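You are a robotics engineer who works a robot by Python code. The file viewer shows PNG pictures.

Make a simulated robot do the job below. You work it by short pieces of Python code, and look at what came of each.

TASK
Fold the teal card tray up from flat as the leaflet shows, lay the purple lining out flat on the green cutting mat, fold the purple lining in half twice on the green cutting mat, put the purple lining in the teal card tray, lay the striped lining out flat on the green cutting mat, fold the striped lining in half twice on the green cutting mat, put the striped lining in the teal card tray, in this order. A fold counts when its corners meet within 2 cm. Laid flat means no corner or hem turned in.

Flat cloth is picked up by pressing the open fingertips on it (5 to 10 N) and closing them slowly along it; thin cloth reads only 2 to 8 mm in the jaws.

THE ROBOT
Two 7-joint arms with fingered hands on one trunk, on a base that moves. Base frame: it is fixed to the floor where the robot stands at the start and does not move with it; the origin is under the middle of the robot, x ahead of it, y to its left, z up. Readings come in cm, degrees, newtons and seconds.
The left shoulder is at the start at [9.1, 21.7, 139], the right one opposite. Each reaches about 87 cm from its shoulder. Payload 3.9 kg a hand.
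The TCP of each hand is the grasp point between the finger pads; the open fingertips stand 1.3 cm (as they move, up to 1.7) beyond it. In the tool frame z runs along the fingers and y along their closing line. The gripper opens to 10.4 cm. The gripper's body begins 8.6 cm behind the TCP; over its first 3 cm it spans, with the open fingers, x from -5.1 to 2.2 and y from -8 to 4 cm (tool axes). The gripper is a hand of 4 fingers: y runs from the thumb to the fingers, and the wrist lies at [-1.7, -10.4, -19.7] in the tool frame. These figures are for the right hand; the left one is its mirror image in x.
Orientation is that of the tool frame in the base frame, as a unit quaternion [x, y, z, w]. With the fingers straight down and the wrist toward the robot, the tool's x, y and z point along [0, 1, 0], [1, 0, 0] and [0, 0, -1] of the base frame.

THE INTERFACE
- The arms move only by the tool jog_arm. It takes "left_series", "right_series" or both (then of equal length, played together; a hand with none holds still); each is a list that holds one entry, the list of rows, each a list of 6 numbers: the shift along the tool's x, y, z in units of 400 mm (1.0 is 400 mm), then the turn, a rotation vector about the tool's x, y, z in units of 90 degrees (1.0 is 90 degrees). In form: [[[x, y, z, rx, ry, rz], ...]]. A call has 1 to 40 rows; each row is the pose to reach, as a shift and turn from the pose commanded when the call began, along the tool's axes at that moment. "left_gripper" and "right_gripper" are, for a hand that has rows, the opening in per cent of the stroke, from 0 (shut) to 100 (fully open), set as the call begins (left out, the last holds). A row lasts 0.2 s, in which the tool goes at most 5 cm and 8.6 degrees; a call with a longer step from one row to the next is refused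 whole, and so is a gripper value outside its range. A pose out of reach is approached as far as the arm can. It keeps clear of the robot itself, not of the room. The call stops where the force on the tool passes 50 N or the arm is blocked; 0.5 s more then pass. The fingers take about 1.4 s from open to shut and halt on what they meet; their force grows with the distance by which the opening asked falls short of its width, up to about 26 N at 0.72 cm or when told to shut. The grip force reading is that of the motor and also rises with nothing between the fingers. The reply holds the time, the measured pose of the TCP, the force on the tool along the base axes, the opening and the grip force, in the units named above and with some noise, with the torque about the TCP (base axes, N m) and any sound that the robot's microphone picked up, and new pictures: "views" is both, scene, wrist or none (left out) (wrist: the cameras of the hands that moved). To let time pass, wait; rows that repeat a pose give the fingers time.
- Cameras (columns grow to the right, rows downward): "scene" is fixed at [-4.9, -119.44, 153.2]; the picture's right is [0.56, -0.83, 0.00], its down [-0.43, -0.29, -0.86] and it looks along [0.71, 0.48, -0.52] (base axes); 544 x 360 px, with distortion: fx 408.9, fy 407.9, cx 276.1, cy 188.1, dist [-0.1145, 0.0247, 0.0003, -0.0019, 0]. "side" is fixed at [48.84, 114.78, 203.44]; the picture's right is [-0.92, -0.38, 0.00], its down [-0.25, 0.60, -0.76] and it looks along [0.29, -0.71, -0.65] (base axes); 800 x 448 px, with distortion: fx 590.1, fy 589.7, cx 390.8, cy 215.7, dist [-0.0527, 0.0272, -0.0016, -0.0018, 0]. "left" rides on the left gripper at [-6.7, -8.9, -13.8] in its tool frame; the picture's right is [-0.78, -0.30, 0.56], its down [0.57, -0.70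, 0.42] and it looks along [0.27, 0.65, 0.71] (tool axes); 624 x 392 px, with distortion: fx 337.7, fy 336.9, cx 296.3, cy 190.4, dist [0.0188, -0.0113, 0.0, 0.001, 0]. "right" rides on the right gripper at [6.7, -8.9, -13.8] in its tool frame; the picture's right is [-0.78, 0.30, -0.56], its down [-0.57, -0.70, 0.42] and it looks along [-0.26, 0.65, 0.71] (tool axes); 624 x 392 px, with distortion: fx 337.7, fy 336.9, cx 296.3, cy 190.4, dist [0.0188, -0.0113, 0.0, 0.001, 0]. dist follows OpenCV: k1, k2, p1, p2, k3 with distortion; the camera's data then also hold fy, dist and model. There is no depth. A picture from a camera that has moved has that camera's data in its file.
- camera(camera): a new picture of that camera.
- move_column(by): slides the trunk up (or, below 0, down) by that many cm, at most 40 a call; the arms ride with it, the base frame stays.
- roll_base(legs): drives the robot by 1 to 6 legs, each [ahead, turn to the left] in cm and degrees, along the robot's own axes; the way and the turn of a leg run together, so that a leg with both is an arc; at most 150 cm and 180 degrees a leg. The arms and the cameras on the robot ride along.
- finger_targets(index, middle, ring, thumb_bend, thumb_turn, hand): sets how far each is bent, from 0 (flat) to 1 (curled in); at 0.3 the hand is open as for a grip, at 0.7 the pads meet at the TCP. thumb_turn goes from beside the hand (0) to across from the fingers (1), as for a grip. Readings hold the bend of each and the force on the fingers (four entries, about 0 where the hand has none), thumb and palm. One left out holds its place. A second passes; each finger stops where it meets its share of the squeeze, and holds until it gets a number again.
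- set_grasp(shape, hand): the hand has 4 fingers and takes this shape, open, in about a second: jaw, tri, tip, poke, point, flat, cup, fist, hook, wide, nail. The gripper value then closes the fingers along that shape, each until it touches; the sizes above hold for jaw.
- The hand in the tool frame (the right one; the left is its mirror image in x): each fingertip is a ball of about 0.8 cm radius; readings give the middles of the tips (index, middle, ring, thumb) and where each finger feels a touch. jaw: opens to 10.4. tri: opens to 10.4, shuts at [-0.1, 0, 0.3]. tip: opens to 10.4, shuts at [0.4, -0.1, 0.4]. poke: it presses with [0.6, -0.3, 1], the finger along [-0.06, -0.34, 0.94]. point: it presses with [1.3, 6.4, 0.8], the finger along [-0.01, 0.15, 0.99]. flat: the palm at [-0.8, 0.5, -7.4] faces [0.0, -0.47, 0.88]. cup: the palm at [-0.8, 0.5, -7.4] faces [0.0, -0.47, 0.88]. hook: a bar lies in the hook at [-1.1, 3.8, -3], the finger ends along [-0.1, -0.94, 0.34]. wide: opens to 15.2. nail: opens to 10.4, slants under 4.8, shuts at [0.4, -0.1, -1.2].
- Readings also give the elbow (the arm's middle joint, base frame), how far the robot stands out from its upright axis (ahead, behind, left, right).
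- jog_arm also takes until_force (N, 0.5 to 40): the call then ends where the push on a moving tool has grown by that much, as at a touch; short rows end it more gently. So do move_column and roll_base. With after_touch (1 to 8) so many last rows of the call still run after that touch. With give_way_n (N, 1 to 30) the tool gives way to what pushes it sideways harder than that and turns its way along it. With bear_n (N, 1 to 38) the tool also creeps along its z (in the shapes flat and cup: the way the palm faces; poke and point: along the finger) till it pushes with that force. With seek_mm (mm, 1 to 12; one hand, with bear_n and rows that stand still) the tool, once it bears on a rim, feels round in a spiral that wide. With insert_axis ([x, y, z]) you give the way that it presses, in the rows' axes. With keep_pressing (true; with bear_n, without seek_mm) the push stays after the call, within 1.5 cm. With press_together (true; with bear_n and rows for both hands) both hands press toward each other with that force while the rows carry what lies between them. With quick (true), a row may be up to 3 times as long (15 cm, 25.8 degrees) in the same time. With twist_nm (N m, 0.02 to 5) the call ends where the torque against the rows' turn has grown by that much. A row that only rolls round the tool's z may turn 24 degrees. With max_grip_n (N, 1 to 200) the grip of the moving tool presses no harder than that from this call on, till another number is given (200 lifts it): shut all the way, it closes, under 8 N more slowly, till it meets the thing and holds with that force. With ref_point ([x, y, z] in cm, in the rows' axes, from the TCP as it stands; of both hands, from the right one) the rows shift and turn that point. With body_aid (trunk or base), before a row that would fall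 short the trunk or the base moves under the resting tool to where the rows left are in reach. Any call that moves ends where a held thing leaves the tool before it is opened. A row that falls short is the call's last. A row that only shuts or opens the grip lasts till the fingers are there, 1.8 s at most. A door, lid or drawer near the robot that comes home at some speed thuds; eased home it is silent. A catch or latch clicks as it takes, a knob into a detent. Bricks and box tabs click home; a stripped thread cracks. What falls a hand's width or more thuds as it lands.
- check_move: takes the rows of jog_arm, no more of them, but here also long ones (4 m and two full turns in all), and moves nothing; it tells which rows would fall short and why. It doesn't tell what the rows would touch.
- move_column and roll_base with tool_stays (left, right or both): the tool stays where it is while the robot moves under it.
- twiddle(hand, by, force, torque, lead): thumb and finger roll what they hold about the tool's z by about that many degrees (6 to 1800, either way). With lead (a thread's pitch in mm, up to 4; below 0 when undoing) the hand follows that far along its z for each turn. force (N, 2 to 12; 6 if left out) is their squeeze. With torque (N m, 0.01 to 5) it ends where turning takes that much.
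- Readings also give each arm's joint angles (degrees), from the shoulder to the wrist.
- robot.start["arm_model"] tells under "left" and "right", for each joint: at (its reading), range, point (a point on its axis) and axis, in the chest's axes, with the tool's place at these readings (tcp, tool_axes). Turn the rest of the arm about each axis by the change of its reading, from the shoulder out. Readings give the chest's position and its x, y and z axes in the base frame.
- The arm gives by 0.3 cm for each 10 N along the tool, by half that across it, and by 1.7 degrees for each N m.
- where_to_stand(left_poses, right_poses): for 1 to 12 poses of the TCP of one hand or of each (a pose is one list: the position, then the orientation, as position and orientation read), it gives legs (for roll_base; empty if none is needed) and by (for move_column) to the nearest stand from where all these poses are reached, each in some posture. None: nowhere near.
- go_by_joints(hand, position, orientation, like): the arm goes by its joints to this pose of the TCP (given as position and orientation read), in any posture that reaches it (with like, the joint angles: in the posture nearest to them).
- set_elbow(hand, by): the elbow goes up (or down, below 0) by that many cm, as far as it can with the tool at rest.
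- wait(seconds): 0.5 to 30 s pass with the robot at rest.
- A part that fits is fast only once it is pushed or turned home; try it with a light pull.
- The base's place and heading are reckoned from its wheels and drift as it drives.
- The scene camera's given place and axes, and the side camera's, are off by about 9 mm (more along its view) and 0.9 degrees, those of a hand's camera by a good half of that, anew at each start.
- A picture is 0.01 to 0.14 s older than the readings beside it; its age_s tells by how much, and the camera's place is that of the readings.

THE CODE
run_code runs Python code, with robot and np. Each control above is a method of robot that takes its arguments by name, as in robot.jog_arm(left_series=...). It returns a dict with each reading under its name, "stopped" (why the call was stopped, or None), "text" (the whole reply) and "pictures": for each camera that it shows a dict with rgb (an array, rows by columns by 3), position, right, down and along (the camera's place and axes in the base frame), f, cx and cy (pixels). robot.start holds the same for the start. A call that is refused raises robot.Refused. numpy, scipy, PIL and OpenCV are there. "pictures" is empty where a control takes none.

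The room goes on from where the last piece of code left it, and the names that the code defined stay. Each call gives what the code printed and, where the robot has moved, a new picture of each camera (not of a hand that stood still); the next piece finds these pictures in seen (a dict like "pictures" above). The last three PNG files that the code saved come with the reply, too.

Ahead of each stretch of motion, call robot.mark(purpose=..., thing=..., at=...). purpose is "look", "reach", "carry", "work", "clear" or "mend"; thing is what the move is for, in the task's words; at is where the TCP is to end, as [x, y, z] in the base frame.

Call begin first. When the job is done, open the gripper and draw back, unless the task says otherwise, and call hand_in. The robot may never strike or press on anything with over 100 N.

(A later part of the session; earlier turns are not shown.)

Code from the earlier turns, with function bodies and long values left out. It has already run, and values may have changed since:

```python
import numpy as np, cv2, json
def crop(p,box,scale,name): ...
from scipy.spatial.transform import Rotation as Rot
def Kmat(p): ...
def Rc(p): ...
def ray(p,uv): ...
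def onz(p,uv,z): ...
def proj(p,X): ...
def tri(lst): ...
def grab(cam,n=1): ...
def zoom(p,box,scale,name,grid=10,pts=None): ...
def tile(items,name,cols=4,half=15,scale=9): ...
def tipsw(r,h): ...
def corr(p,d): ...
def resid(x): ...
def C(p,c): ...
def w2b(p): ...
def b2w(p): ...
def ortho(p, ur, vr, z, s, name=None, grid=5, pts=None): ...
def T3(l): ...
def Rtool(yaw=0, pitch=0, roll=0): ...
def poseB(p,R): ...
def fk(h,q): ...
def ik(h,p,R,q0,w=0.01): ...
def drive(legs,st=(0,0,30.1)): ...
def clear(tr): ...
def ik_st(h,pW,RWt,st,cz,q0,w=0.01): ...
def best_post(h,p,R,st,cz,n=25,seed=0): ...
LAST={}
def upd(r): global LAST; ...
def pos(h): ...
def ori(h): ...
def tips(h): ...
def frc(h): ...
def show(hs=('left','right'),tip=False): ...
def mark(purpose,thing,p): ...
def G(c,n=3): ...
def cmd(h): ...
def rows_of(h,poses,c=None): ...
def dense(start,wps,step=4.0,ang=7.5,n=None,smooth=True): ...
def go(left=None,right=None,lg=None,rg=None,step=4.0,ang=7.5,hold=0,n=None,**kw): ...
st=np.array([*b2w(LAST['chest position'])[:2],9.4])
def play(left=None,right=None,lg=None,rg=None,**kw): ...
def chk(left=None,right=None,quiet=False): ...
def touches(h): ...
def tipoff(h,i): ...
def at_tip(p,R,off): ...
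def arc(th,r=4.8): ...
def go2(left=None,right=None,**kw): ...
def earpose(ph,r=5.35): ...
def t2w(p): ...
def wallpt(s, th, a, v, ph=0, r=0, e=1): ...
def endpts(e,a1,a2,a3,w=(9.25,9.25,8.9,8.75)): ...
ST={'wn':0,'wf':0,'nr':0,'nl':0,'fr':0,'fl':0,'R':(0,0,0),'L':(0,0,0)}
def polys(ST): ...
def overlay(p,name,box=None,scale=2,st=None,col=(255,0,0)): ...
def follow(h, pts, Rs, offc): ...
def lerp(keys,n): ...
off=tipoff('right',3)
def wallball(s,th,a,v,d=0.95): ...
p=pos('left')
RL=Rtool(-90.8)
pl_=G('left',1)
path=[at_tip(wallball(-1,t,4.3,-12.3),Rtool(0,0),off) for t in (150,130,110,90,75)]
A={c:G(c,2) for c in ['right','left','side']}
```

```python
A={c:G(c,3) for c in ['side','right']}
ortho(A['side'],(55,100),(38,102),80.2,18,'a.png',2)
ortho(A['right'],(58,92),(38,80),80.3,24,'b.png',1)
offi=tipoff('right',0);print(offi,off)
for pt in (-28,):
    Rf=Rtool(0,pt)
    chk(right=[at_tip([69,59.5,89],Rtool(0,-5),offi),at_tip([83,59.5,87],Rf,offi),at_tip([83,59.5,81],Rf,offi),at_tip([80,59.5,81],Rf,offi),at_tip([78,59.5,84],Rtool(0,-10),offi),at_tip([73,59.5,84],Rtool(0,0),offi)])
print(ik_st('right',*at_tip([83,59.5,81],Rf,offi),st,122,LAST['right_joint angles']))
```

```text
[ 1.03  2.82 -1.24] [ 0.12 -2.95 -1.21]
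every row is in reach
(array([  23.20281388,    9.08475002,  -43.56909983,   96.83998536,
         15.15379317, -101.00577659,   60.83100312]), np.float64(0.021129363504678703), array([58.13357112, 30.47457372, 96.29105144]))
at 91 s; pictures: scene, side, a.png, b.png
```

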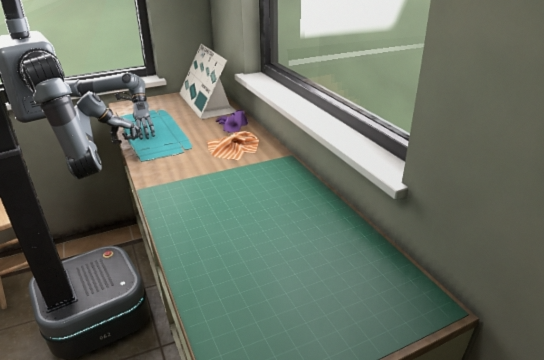

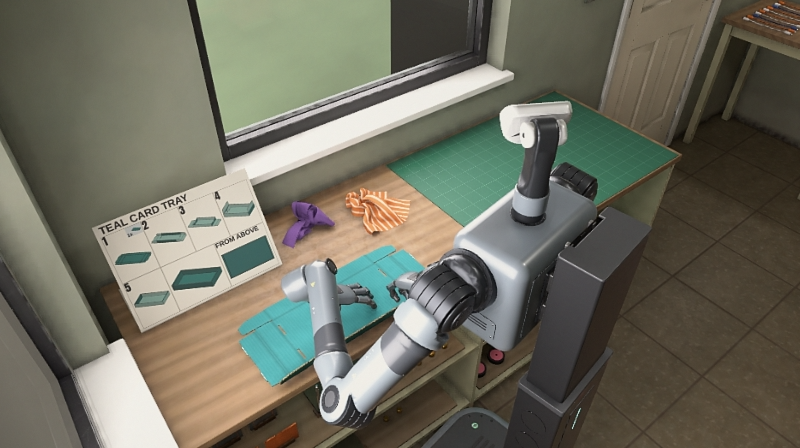

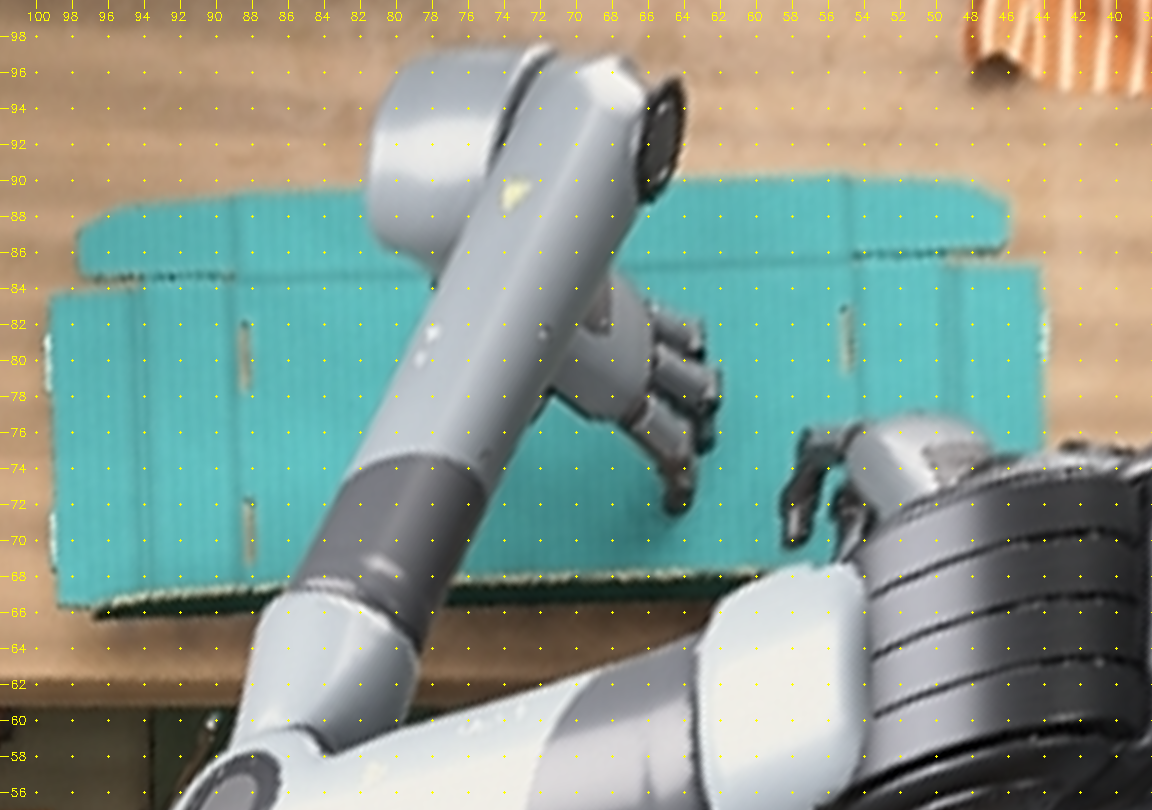

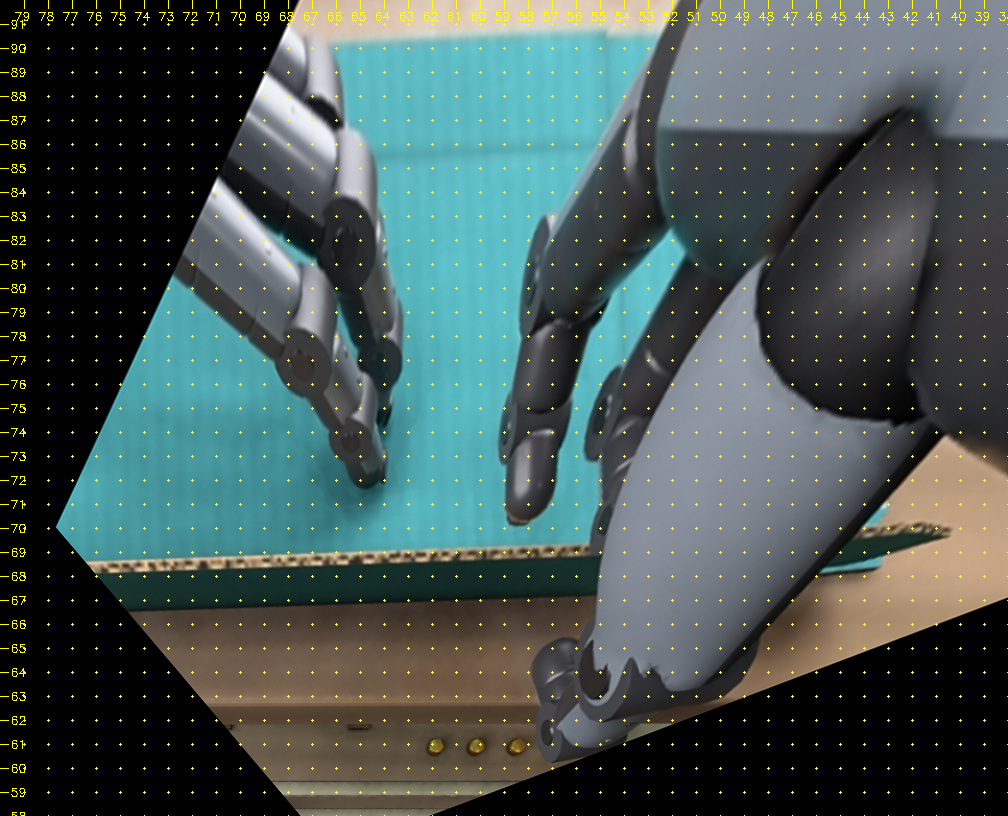

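```python
mark('reach','teal card tray',[81,58.5,86])
Rf=Rtool(0,-28)
go2(right=[at_tip([68.4,59.6,87.5],Rtool(0,-3),offi),at_tip([76,59.5,88],Rtool(0,-18),offi),at_tip([83.3,59.5,86.5],Rf,offi)])
mark('work','teal card tray',[64.6,73,79.6])
p,R=cmd('left');R2=Rtool(-93.3)
ps=[(p,R)]*2+dense((p,R),[(p+[-9.1,0,0],R2)],0.9);ps+=[ps[-1]]*2
if chk(left=[ps[-1]],quiet=True): play(left=ps,bear_n=10)
show(tip=True)
A={c:G(c,3) for c in ['side','right','left']}
ortho(A['side'],(52,92),(38,102),80.2,18,'a.png',2)
ortho(A['right'],(58,92),(45,90),80.3,24,'b.png',1)
ortho(A['left'],(52,86),(40,90),80.3,22,'c.png',1)
```

```text
t 96.9 stopped None
  left [64.65 73.01 79.85] F [ 2.5  1.  11.7] open 15.2 grip 0.0 ff [3.5, 8.6, 0.1, 0.0, 0.0, 0.1] q [-5, 49, -23, 127, 74, -79, -63] el [ 34.  95. 101.]
   tips [[62.82, 64.79, 81.22], [65.33, 64.47, 81.04], [67.99, 64.44, 81.5], [65.09, 81.34, 81.49]]
  right [80.81 58.5  86.58] F [-0.8 -0.2 -0.2] open 4.23 grip 0.1 ff [0.0, 0.0, 0.0, 0.0, 0.0, 0.0] q [30, 12, -43, 102, 23, -108, 65] el [61. 30. 98.]
   tips [[83.87, 59.55, 86.32], [82.64, 57.46, 90.77], [82.77, 55.54, 91.66], [78.89, 58.46, 89.2]]
at 97 s; pictures: scene, right, left, side, a.png, b.png, c.png
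```

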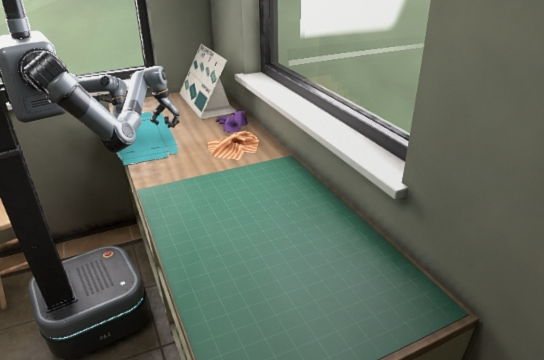

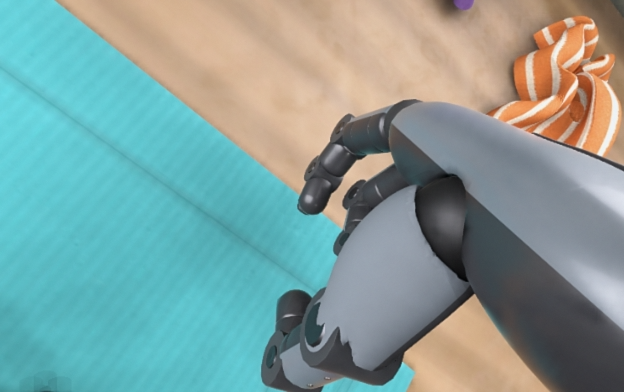

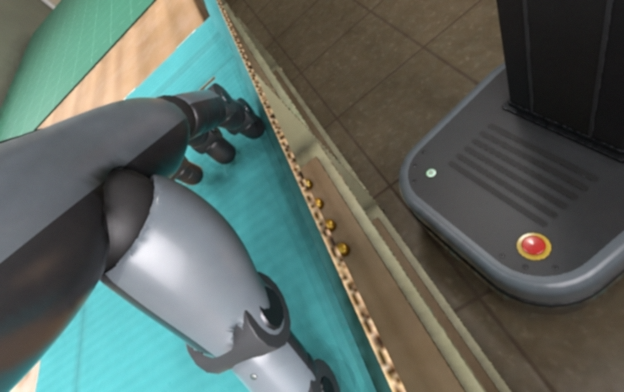

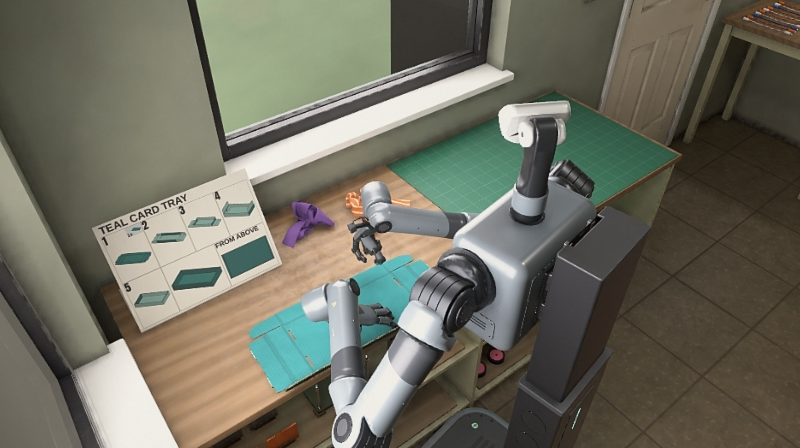

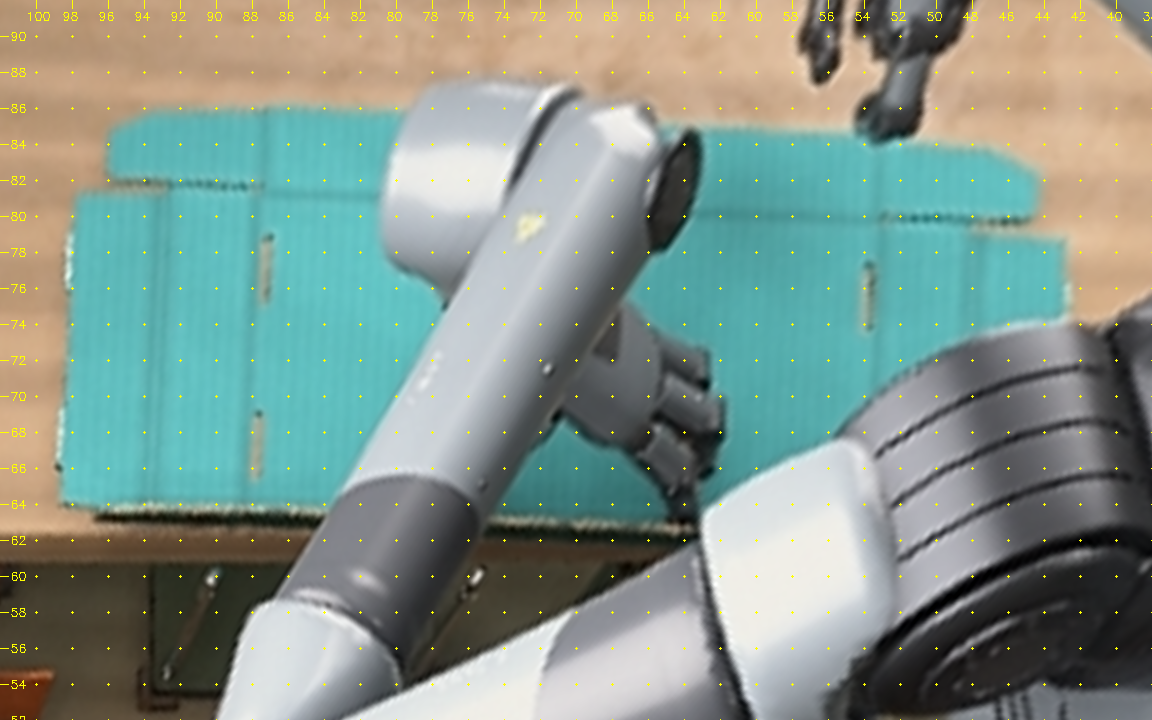

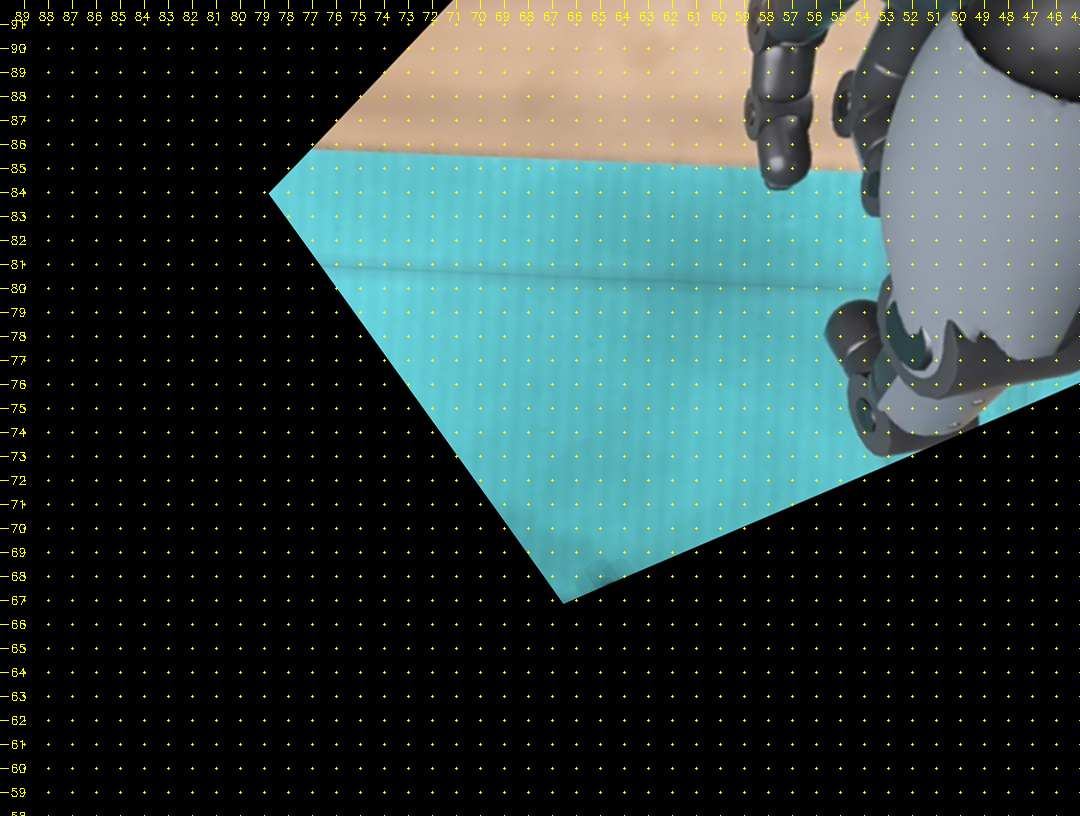

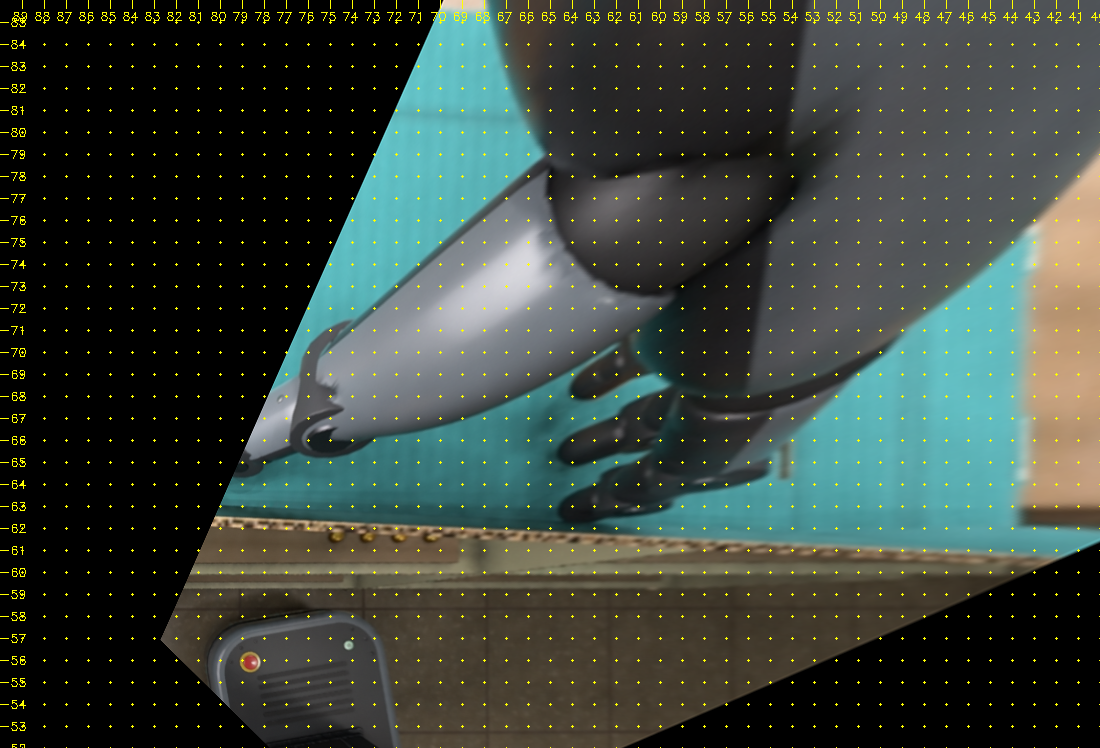

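```python
def cmd(h):
    R=ori(h);f=R.inv().apply(frc(h));tq=b2w(LAST[h+'_wrist_torque'])
    if np.linalg.norm(f)<2.5: f=f*0;tq=tq*0
    return pos(h)-R.apply(f*np.array([.015,.015,.03])),Rot.from_rotvec(-tq*np.radians(1.7))*R
print(np.degrees((ori('left')*Rtool(-93.3).inv()).as_rotvec()),LAST['left_wrist_torque'],LAST['left_fingertips'])
mark('work','teal card tray',[58.8,73,79.2])
li=tipoff('left',0)
Ra=Rtool(-85);Rb_=Rot.from_euler('y',-12,degrees=True)*Ra
for Rq in (Ra,Rb_): print(np.round(Rq.apply(np.array(LAST['left_fingertips'])-li),2))
path=[at_tip([62.9,64.7,81.5],Rtool(-91),li),at_tip([62.0,64.5,81.5],Ra,li),at_tip([58.9,64.5,81.45],Rb_,li),at_tip([58.9,64.5,80.65],Rb_,li)]
go2(left=path,step=0.5,ang=3,hold=2)
show(tip=True);print(touches('left'))
A={c:G(c,3) for c in ['side','right','left','scene']}
ortho(A['side'],(52,92),(38,102),80.2,18,'a.png',2)
zoom(A['scene'],(90,90,220,190),8,'b.png')
```

```text
[0.87078515 0.79665926 0.6273665 ] [-0.85, 0.52, 0.28] [[-1.47, 8.28, -1.47], [1.06, 8.48, -1.33], [3.71, 8.38, -1.83], [0.02, -8.36, -1.52]]
[[ 0.    0.    0.  ]
 [ 2.54  0.02 -0.14]
 [ 5.17  0.35  0.36]
 [ 0.03 16.71  0.05]]
[[ 0.    0.    0.  ]
 [ 2.51  0.02  0.39]
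 [ 4.98  0.35  1.43]
 [ 0.02 16.71  0.06]]
t 99.8 stopped None
  left [59.72 73.06 79.36] F [0.4 0.3 1.3] open 15.15 grip 0.0 ff [0.0, 0.1, 0.1, 0.0, 0.7, 0.0] q [-29, 51, -16, 140, 63, -61, -70] el [ 23.  93. 105.]
   tips [[58.6, 64.77, 80.63], [61.15, 64.7, 81.02], [63.62, 65.01, 82.06], [58.76, 81.4, 80.71]]
  right [80.81 58.53 86.56] F [-0.3 -0.2 -0.4] open 4.23 grip 0.1 ff [0.1, 0.0, 0.0, 0.0, 0.0, 0.1] q [30, 12, -43, 102, 23, -108, 65] el [61. 30. 98.]
   tips [[83.88, 59.57, 86.3], [82.65, 57.49, 90.75], [82.78, 55.57, 91.64], [78.9, 58.49, 89.18]]
[None, None, None, [58.76, 81.41, 79.9]]
at 100 s; pictures: scene, left, side, a.png, b.png
```

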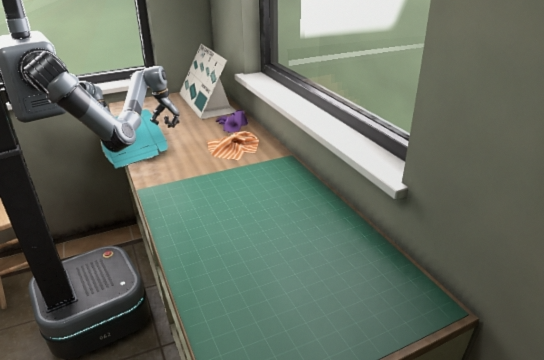

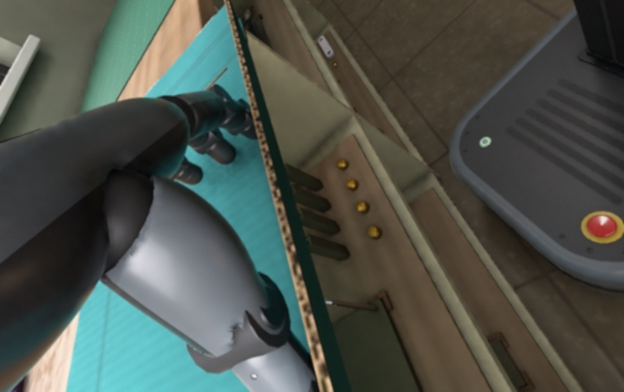

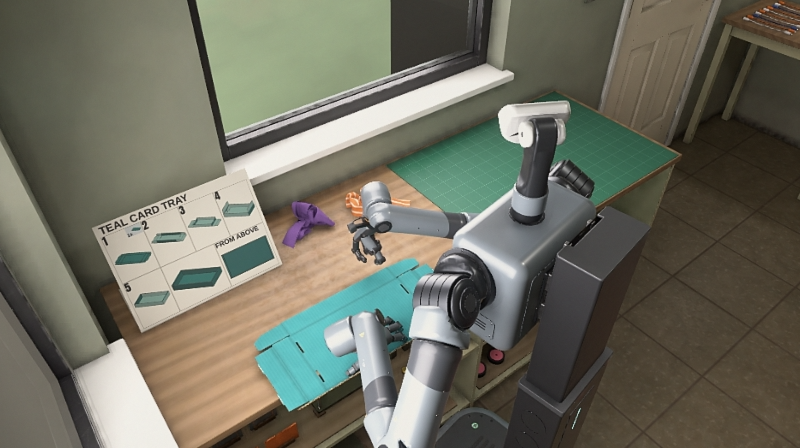

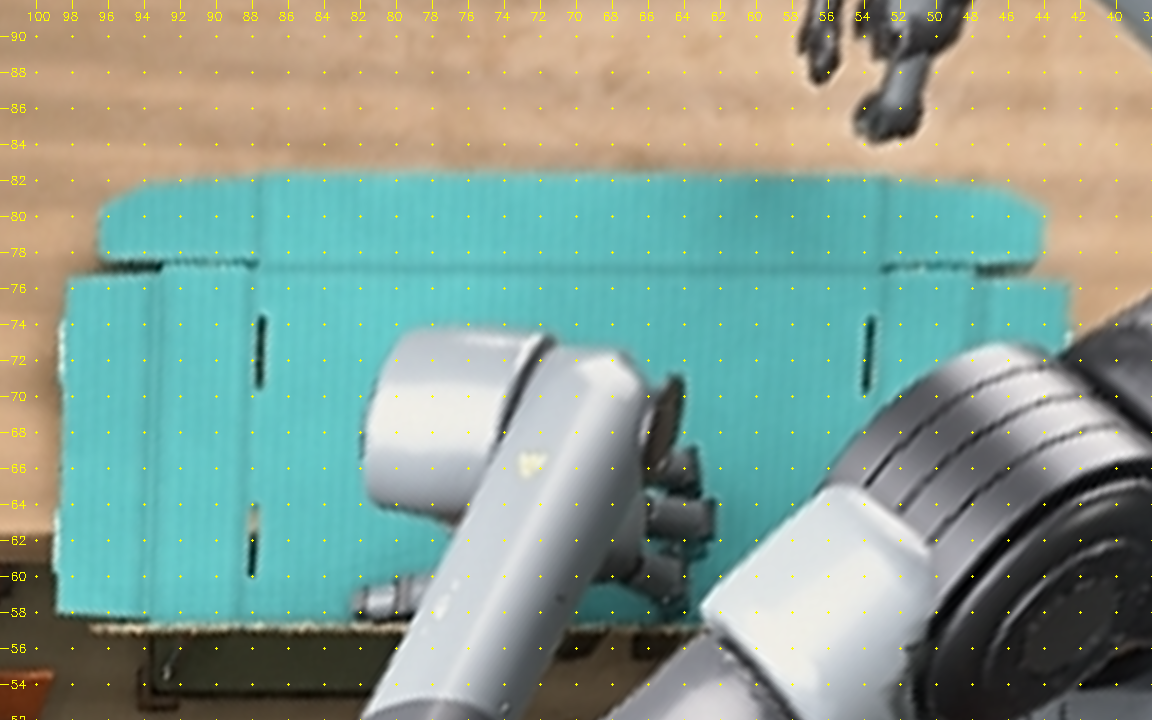

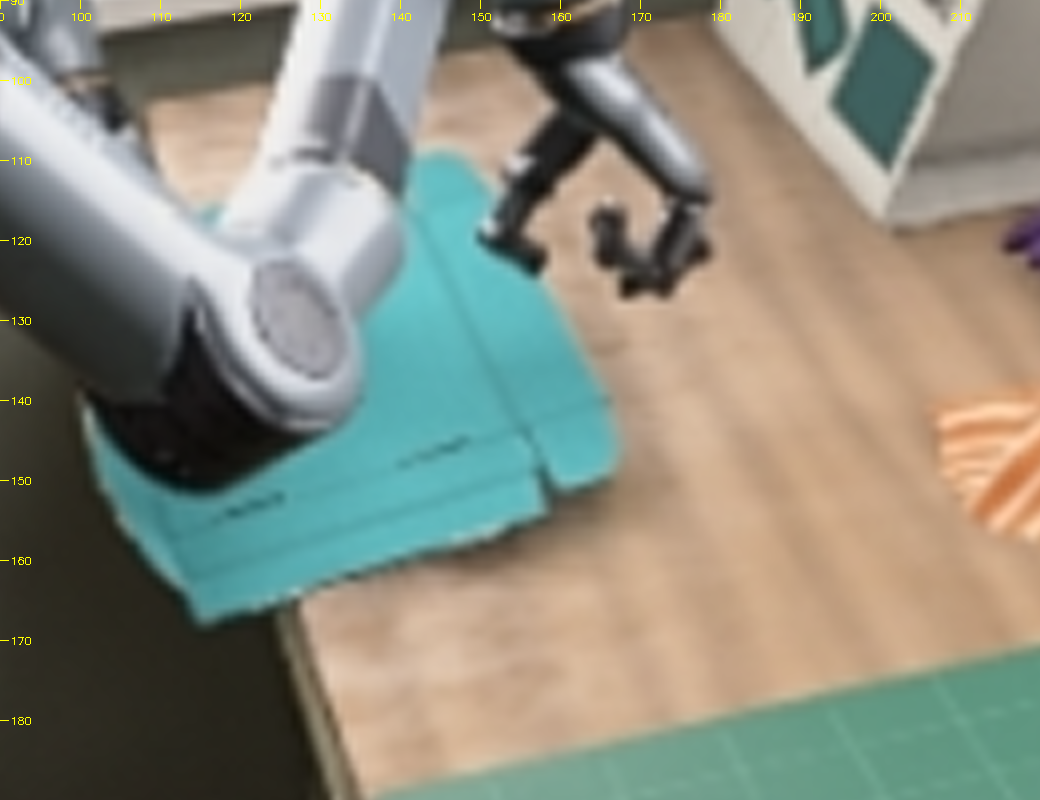

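```python
def sp(u,v,z=80.2,c='side'): return proj(A[c],w2b([u,v,z]))[0]
for nm,a,b in [('crease',sp(77.0,53.0),(156,144)),('edge',sp(82.25,52.8),(166.2,139.5)),('slot far',sp(72.4,53.7),(144,146.6))]:
    X,e=tri([(A['side'],a),(A['scene'],b)]);print(nm,np.round(b2w(X),2),e)
for z in (81.5,82,82.5,83): print(z,np.round(b2w(onz(A['side'],[sp(82.4,60)],z))[0],2))
ortho(A['right'],(66,90),(48,80),82.2,24,'b.png',1)
```

```text
crease [76.28 53.64 81.35] [array([-0.2, -0.3]), array([-0.2,  0.2])]
edge [80.75 53.99 82.3 ] [array([-0.3, -0.4]), array([-0.2,  0.2])]
slot far [71.57 54.24 81.12] [array([0.3, 0.4]), array([ 0.3, -0.2])]
81.5 [81.37 60.67 81.5 ]
82 [80.97 60.93 82.  ]
82.5 [80.57 61.19 82.5 ]
83 [80.18 61.45 83.  ]
at 100 s; pictures: b.png
```

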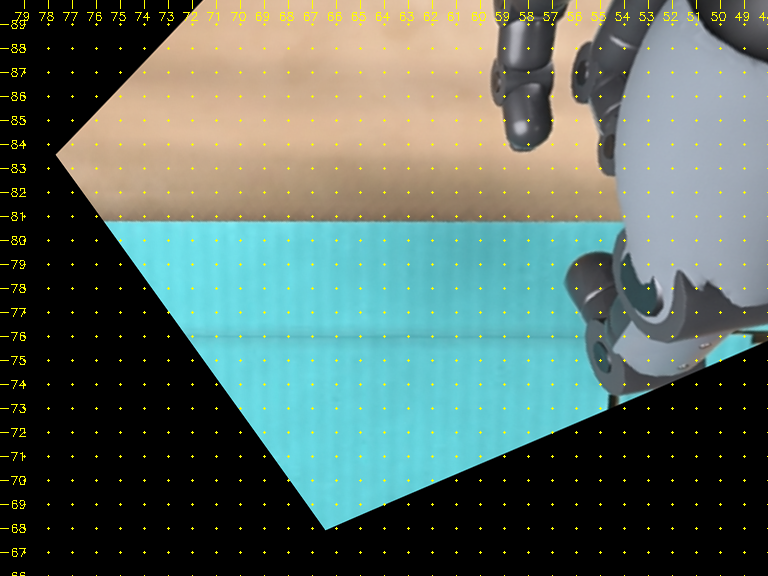

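```python
mark('reach','teal card tray',[77,58.5,81.4])
p,R=cmd('left')
L=[(p+[0,0,-0.1],R)]
Rr=dense(cmd('right'),[at_tip([82.6,59.6,83],Rf,offi),at_tip([82.3,59.6,81.15],Rf,offi),at_tip([79.9,59.6,81.15],Rf,offi)],0.8)
play(left=L,right=Rr+[Rr[-1]],until_force=5)
show(tip=True);print(touches('left'),touches('right'))
A={c:G(c,3) for c in ['right','scene']}
zoom(A['scene'],(90,90,220,190),8,'b.png')
```

```text
t 103.6 stopped None
  left [59.67 73.08 79.36] F [-1.8 -0.   2.8] open 15.17 grip 0.0 ff [0.8, 0.1, 0.0, 0.0, 2.2, 0.0] q [-29, 51, -17, 140, 63, -61, -70] el [ 23.  93. 105.]
   tips [[58.61, 64.73, 80.65], [61.12, 64.71, 81.0], [63.59, 65.03, 82.04], [58.63, 81.44, 80.62]]
  right [76.75 58.54 81.23] F [ 4.3 -1.1  2.5] open 4.12 grip 0.1 ff [3.0, 3.1, 0.0, 0.1, 0.0, 0.0] q [23, 14, -50, 104, 18, -102, 68] el [58. 28. 96.]
   tips [[79.72, 59.53, 80.96], [78.5, 57.45, 85.55], [78.61, 55.52, 86.31], [74.8, 58.5, 83.82]]
[[58.65, 64.7, 79.96], None, None, [58.68, 81.54, 79.9]] [[81.29, 59.56, 79.96], [79.93, 57.33, 81.86], None, None]
at 104 s; pictures: scene, right, side, b.png
```

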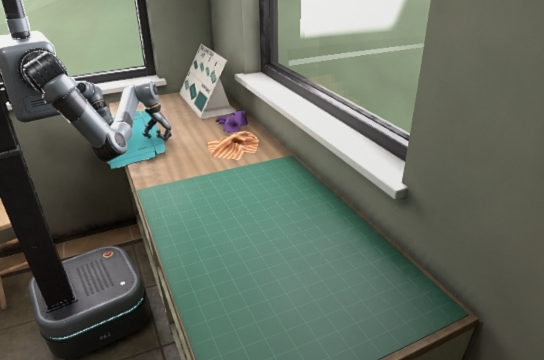

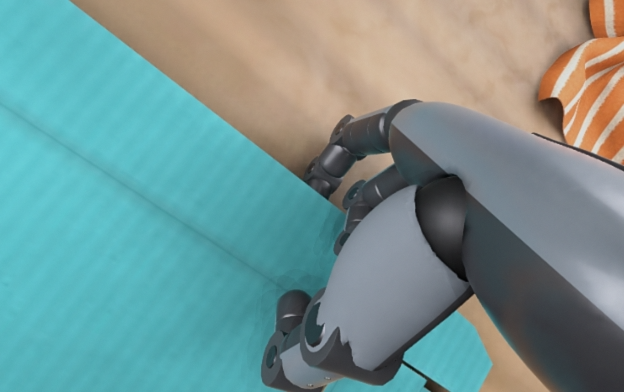

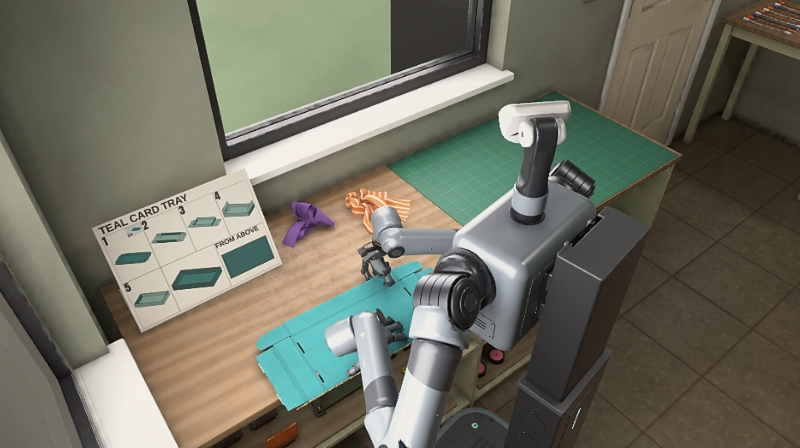

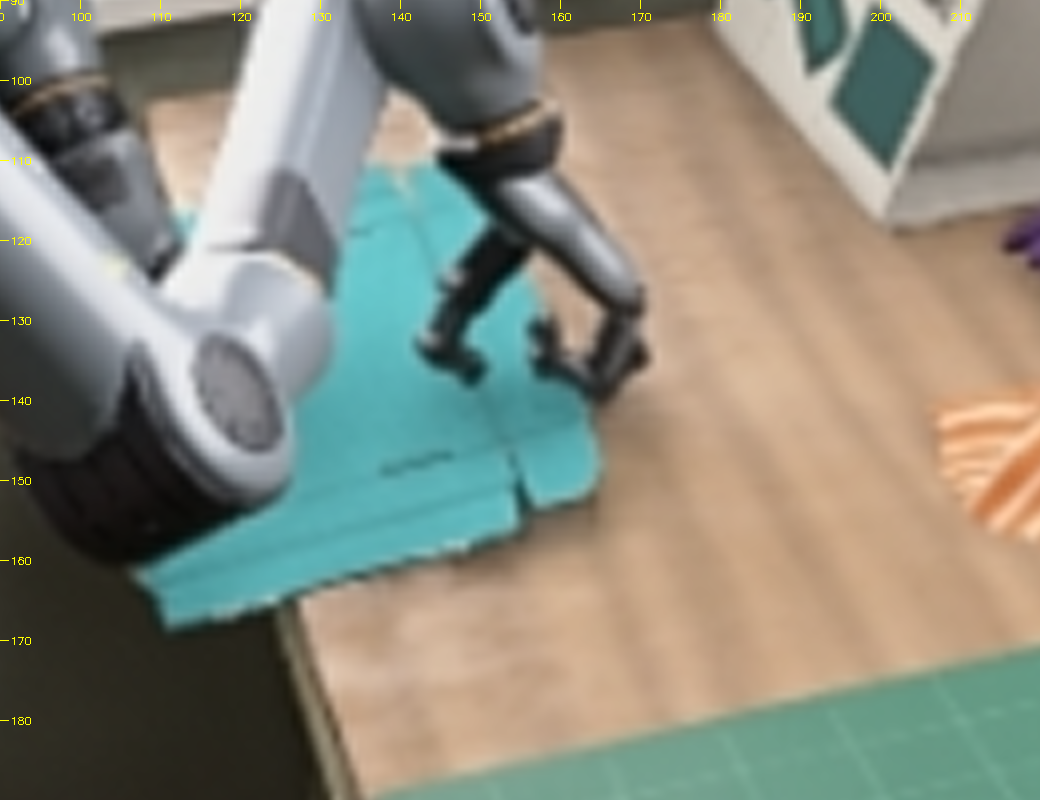

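```python
offi=tipoff('right',0)
Rf2=Rtool(22,-26)
go2(right=[at_tip([79.75,59.6,81.1],Rtool(11,-27),offi),at_tip([79.5,59.6,81.1],Rf2,offi),at_tip([79.15,59.6,81.1],Rf2,offi)],step=0.3,ang=4,hold=1)
show(tip=True);print(touches('left'),touches('right'))
A={c:G(c,3) for c in ['right','scene','side']}
ortho(A['right'],(66,90),(48,80),82.1,24,'b.png',1)
ortho(A['side'],(52,92),(38,102),81.2,18,'a.png',2)
```

```text
t 106.5 stopped None
  left [59.69 73.12 79.24] F [-1.2  0.5  0.5] open 15.17 grip 0.0 ff [0.0, 0.0, 0.0, 0.0, 0.8, 0.1] q [-29, 51, -17, 139, 63, -61, -70] el [ 23.  93. 105.]
   tips [[58.62, 64.77, 80.54], [61.12, 64.75, 80.9], [63.59, 65.06, 81.94], [58.72, 81.46, 80.54]]
  right [76.59 57.63 81.54] F [-0.1 -0.5 -0.1] open 4.13 grip 0.0 ff [0.7, 0.8, 0.1, 0.0, 0.0, 0.1] q [25, 19, -52, 107, 24, -97, 50] el [59. 26. 97.]
   tips [[79.0, 59.62, 81.46], [78.63, 57.17, 85.76], [79.33, 55.51, 86.68], [74.73, 56.82, 84.08]]
[None, None, None, [58.77, 81.44, 79.71]] [[78.88, 59.69, 82.09], [79.56, 57.92, 82.55], None, None]
at 106 s; pictures: scene, right, side, b.png, a.png
```

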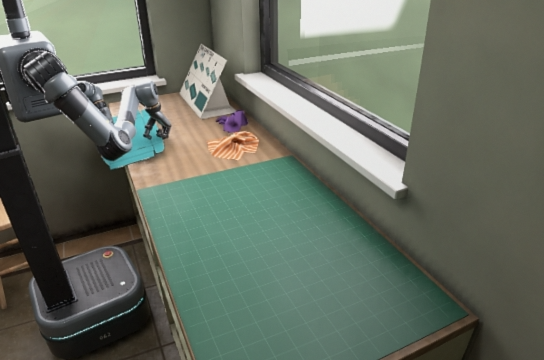

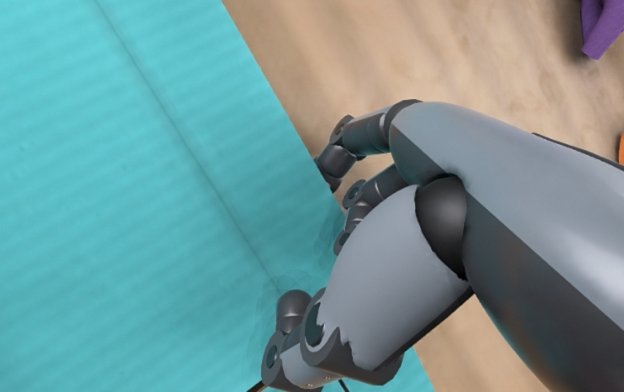

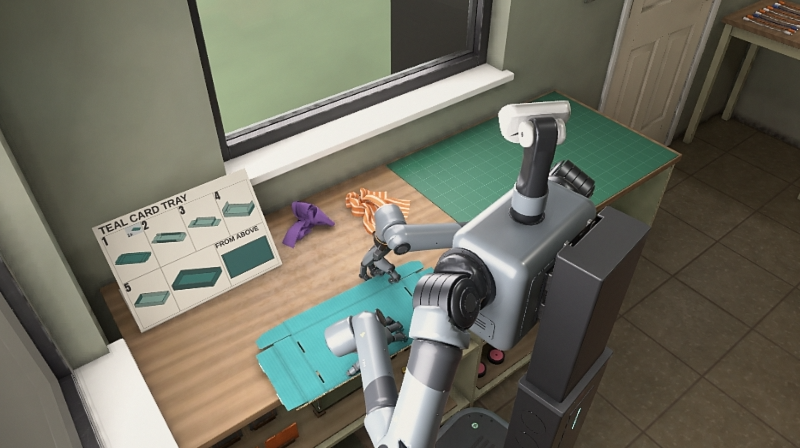

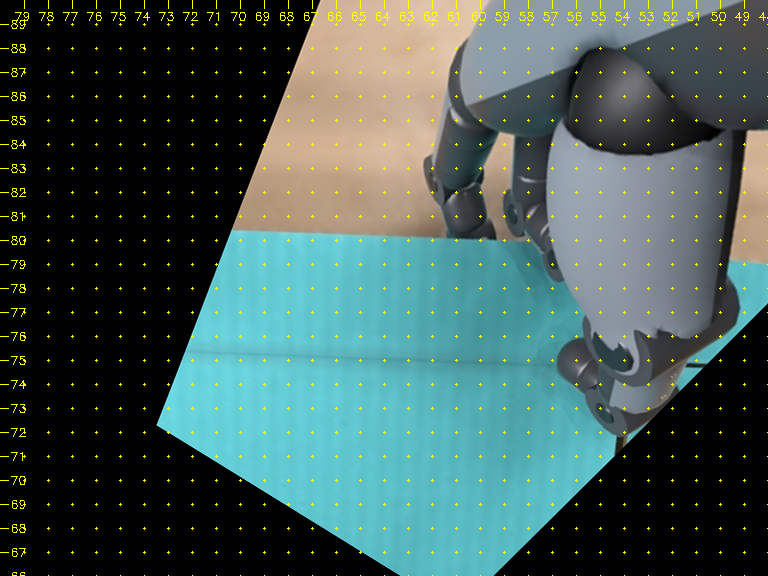

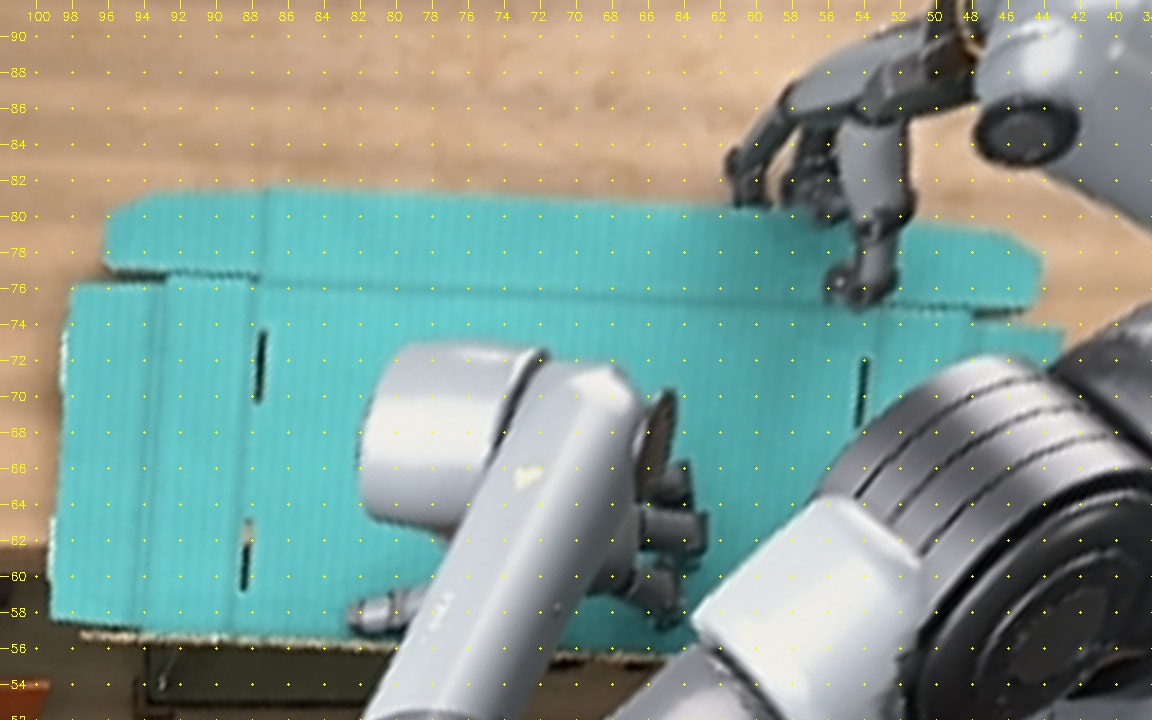

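```python
TR={'c':np.array([66.2,71.0]),'a':-2.3}
RL=Rtool(-91)
mark('work','teal card tray',[67.2,73,79.6])
p,R=cmd('left')
go2(left=[(p+[0.8,0,1.6],Rot.from_euler('y',-8,degrees=True)*Rtool(-87)),([66,73,81.5],RL),([67.2,73,80.9],RL)],step=1.8)
show(tip=True);print(touches('left'),touches('right'))
t0=tips('right')[0]
go2(left=[([67.2,73,79.45],RL)],right=[at_tip([79.15,59.6,81.3],Rtool(20,-8),offi)],step=0.25,ang=3)
play(left=[cmd('left')]*5,bear_n=32,keep_pressing=True)
show(tip=True);print(touches('left'),touches('right'))
A={c:G(c,3) for c in ['right','scene','side']}
ST.update(wn=73,wf=28)
overlay(A['right'],'a.png',(0,0,480,392),2.5);overlay(A['side'],'c.png',(230,250,460,420),5)
```

```text
t 107.8 stopped None
  left [67.31 72.99 80.94] F [ 0.8 -0.4 -0.6] open 15.17 grip 0.2 ff [0.1, 0.0, 0.0, 0.1, 0.0, 0.1] q [-1, 48, -23, 124, 76, -79, -62] el [ 36.  94. 102.]
   tips [[65.71, 64.78, 82.48], [68.21, 64.5, 82.29], [70.87, 64.55, 82.78], [67.44, 81.38, 82.31]]
  right [76.63 57.64 81.53] F [-0.6  0.3  0.8] open 4.13 grip 0.2 ff [0.1, 0.1, 0.1, 0.1, 0.0, 0.1] q [25, 20, -52, 107, 24, -96, 50] el [60. 26. 98.]
   tips [[79.04, 59.63, 81.45], [78.54, 57.28, 85.65], [79.37, 55.52, 86.67], [74.77, 56.83, 84.07]]
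None None
t 111.2 stopped None
  left [67.33 72.92 79.75] F [-1.8  3.8 31.4] open 15.2 grip 0.2 ff [0.0, 17.7, 0.0, 0.0, 13.6, 0.0] q [-2, 47, -24, 123, 75, -77, -65] el [ 35.  94. 101.]
   tips [[65.69, 64.72, 81.35], [68.23, 64.43, 81.3], [70.84, 64.5, 81.78], [67.43, 81.49, 81.2]]
  right [76.64 57.4  80.28] F [ 2.   1.2 -9.4] open 4.17 grip 0.0 ff [9.8, 0.0, 0.0, 0.0, 0.0, 0.1] q [17, 26, -59, 113, 4, -83, 57] el [56. 22. 97.]
   tips [[79.07, 59.33, 80.95], [77.29, 56.52, 84.71], [77.76, 54.63, 85.71], [74.16, 56.51, 82.02]]
[None, [68.59, 63.96, 80.58], None, [67.41, 81.44, 80.42]] [[79.33, 59.54, 81.63], None, None, None]
at 111 s; pictures: scene, right, left, side, a.png, c.png
```

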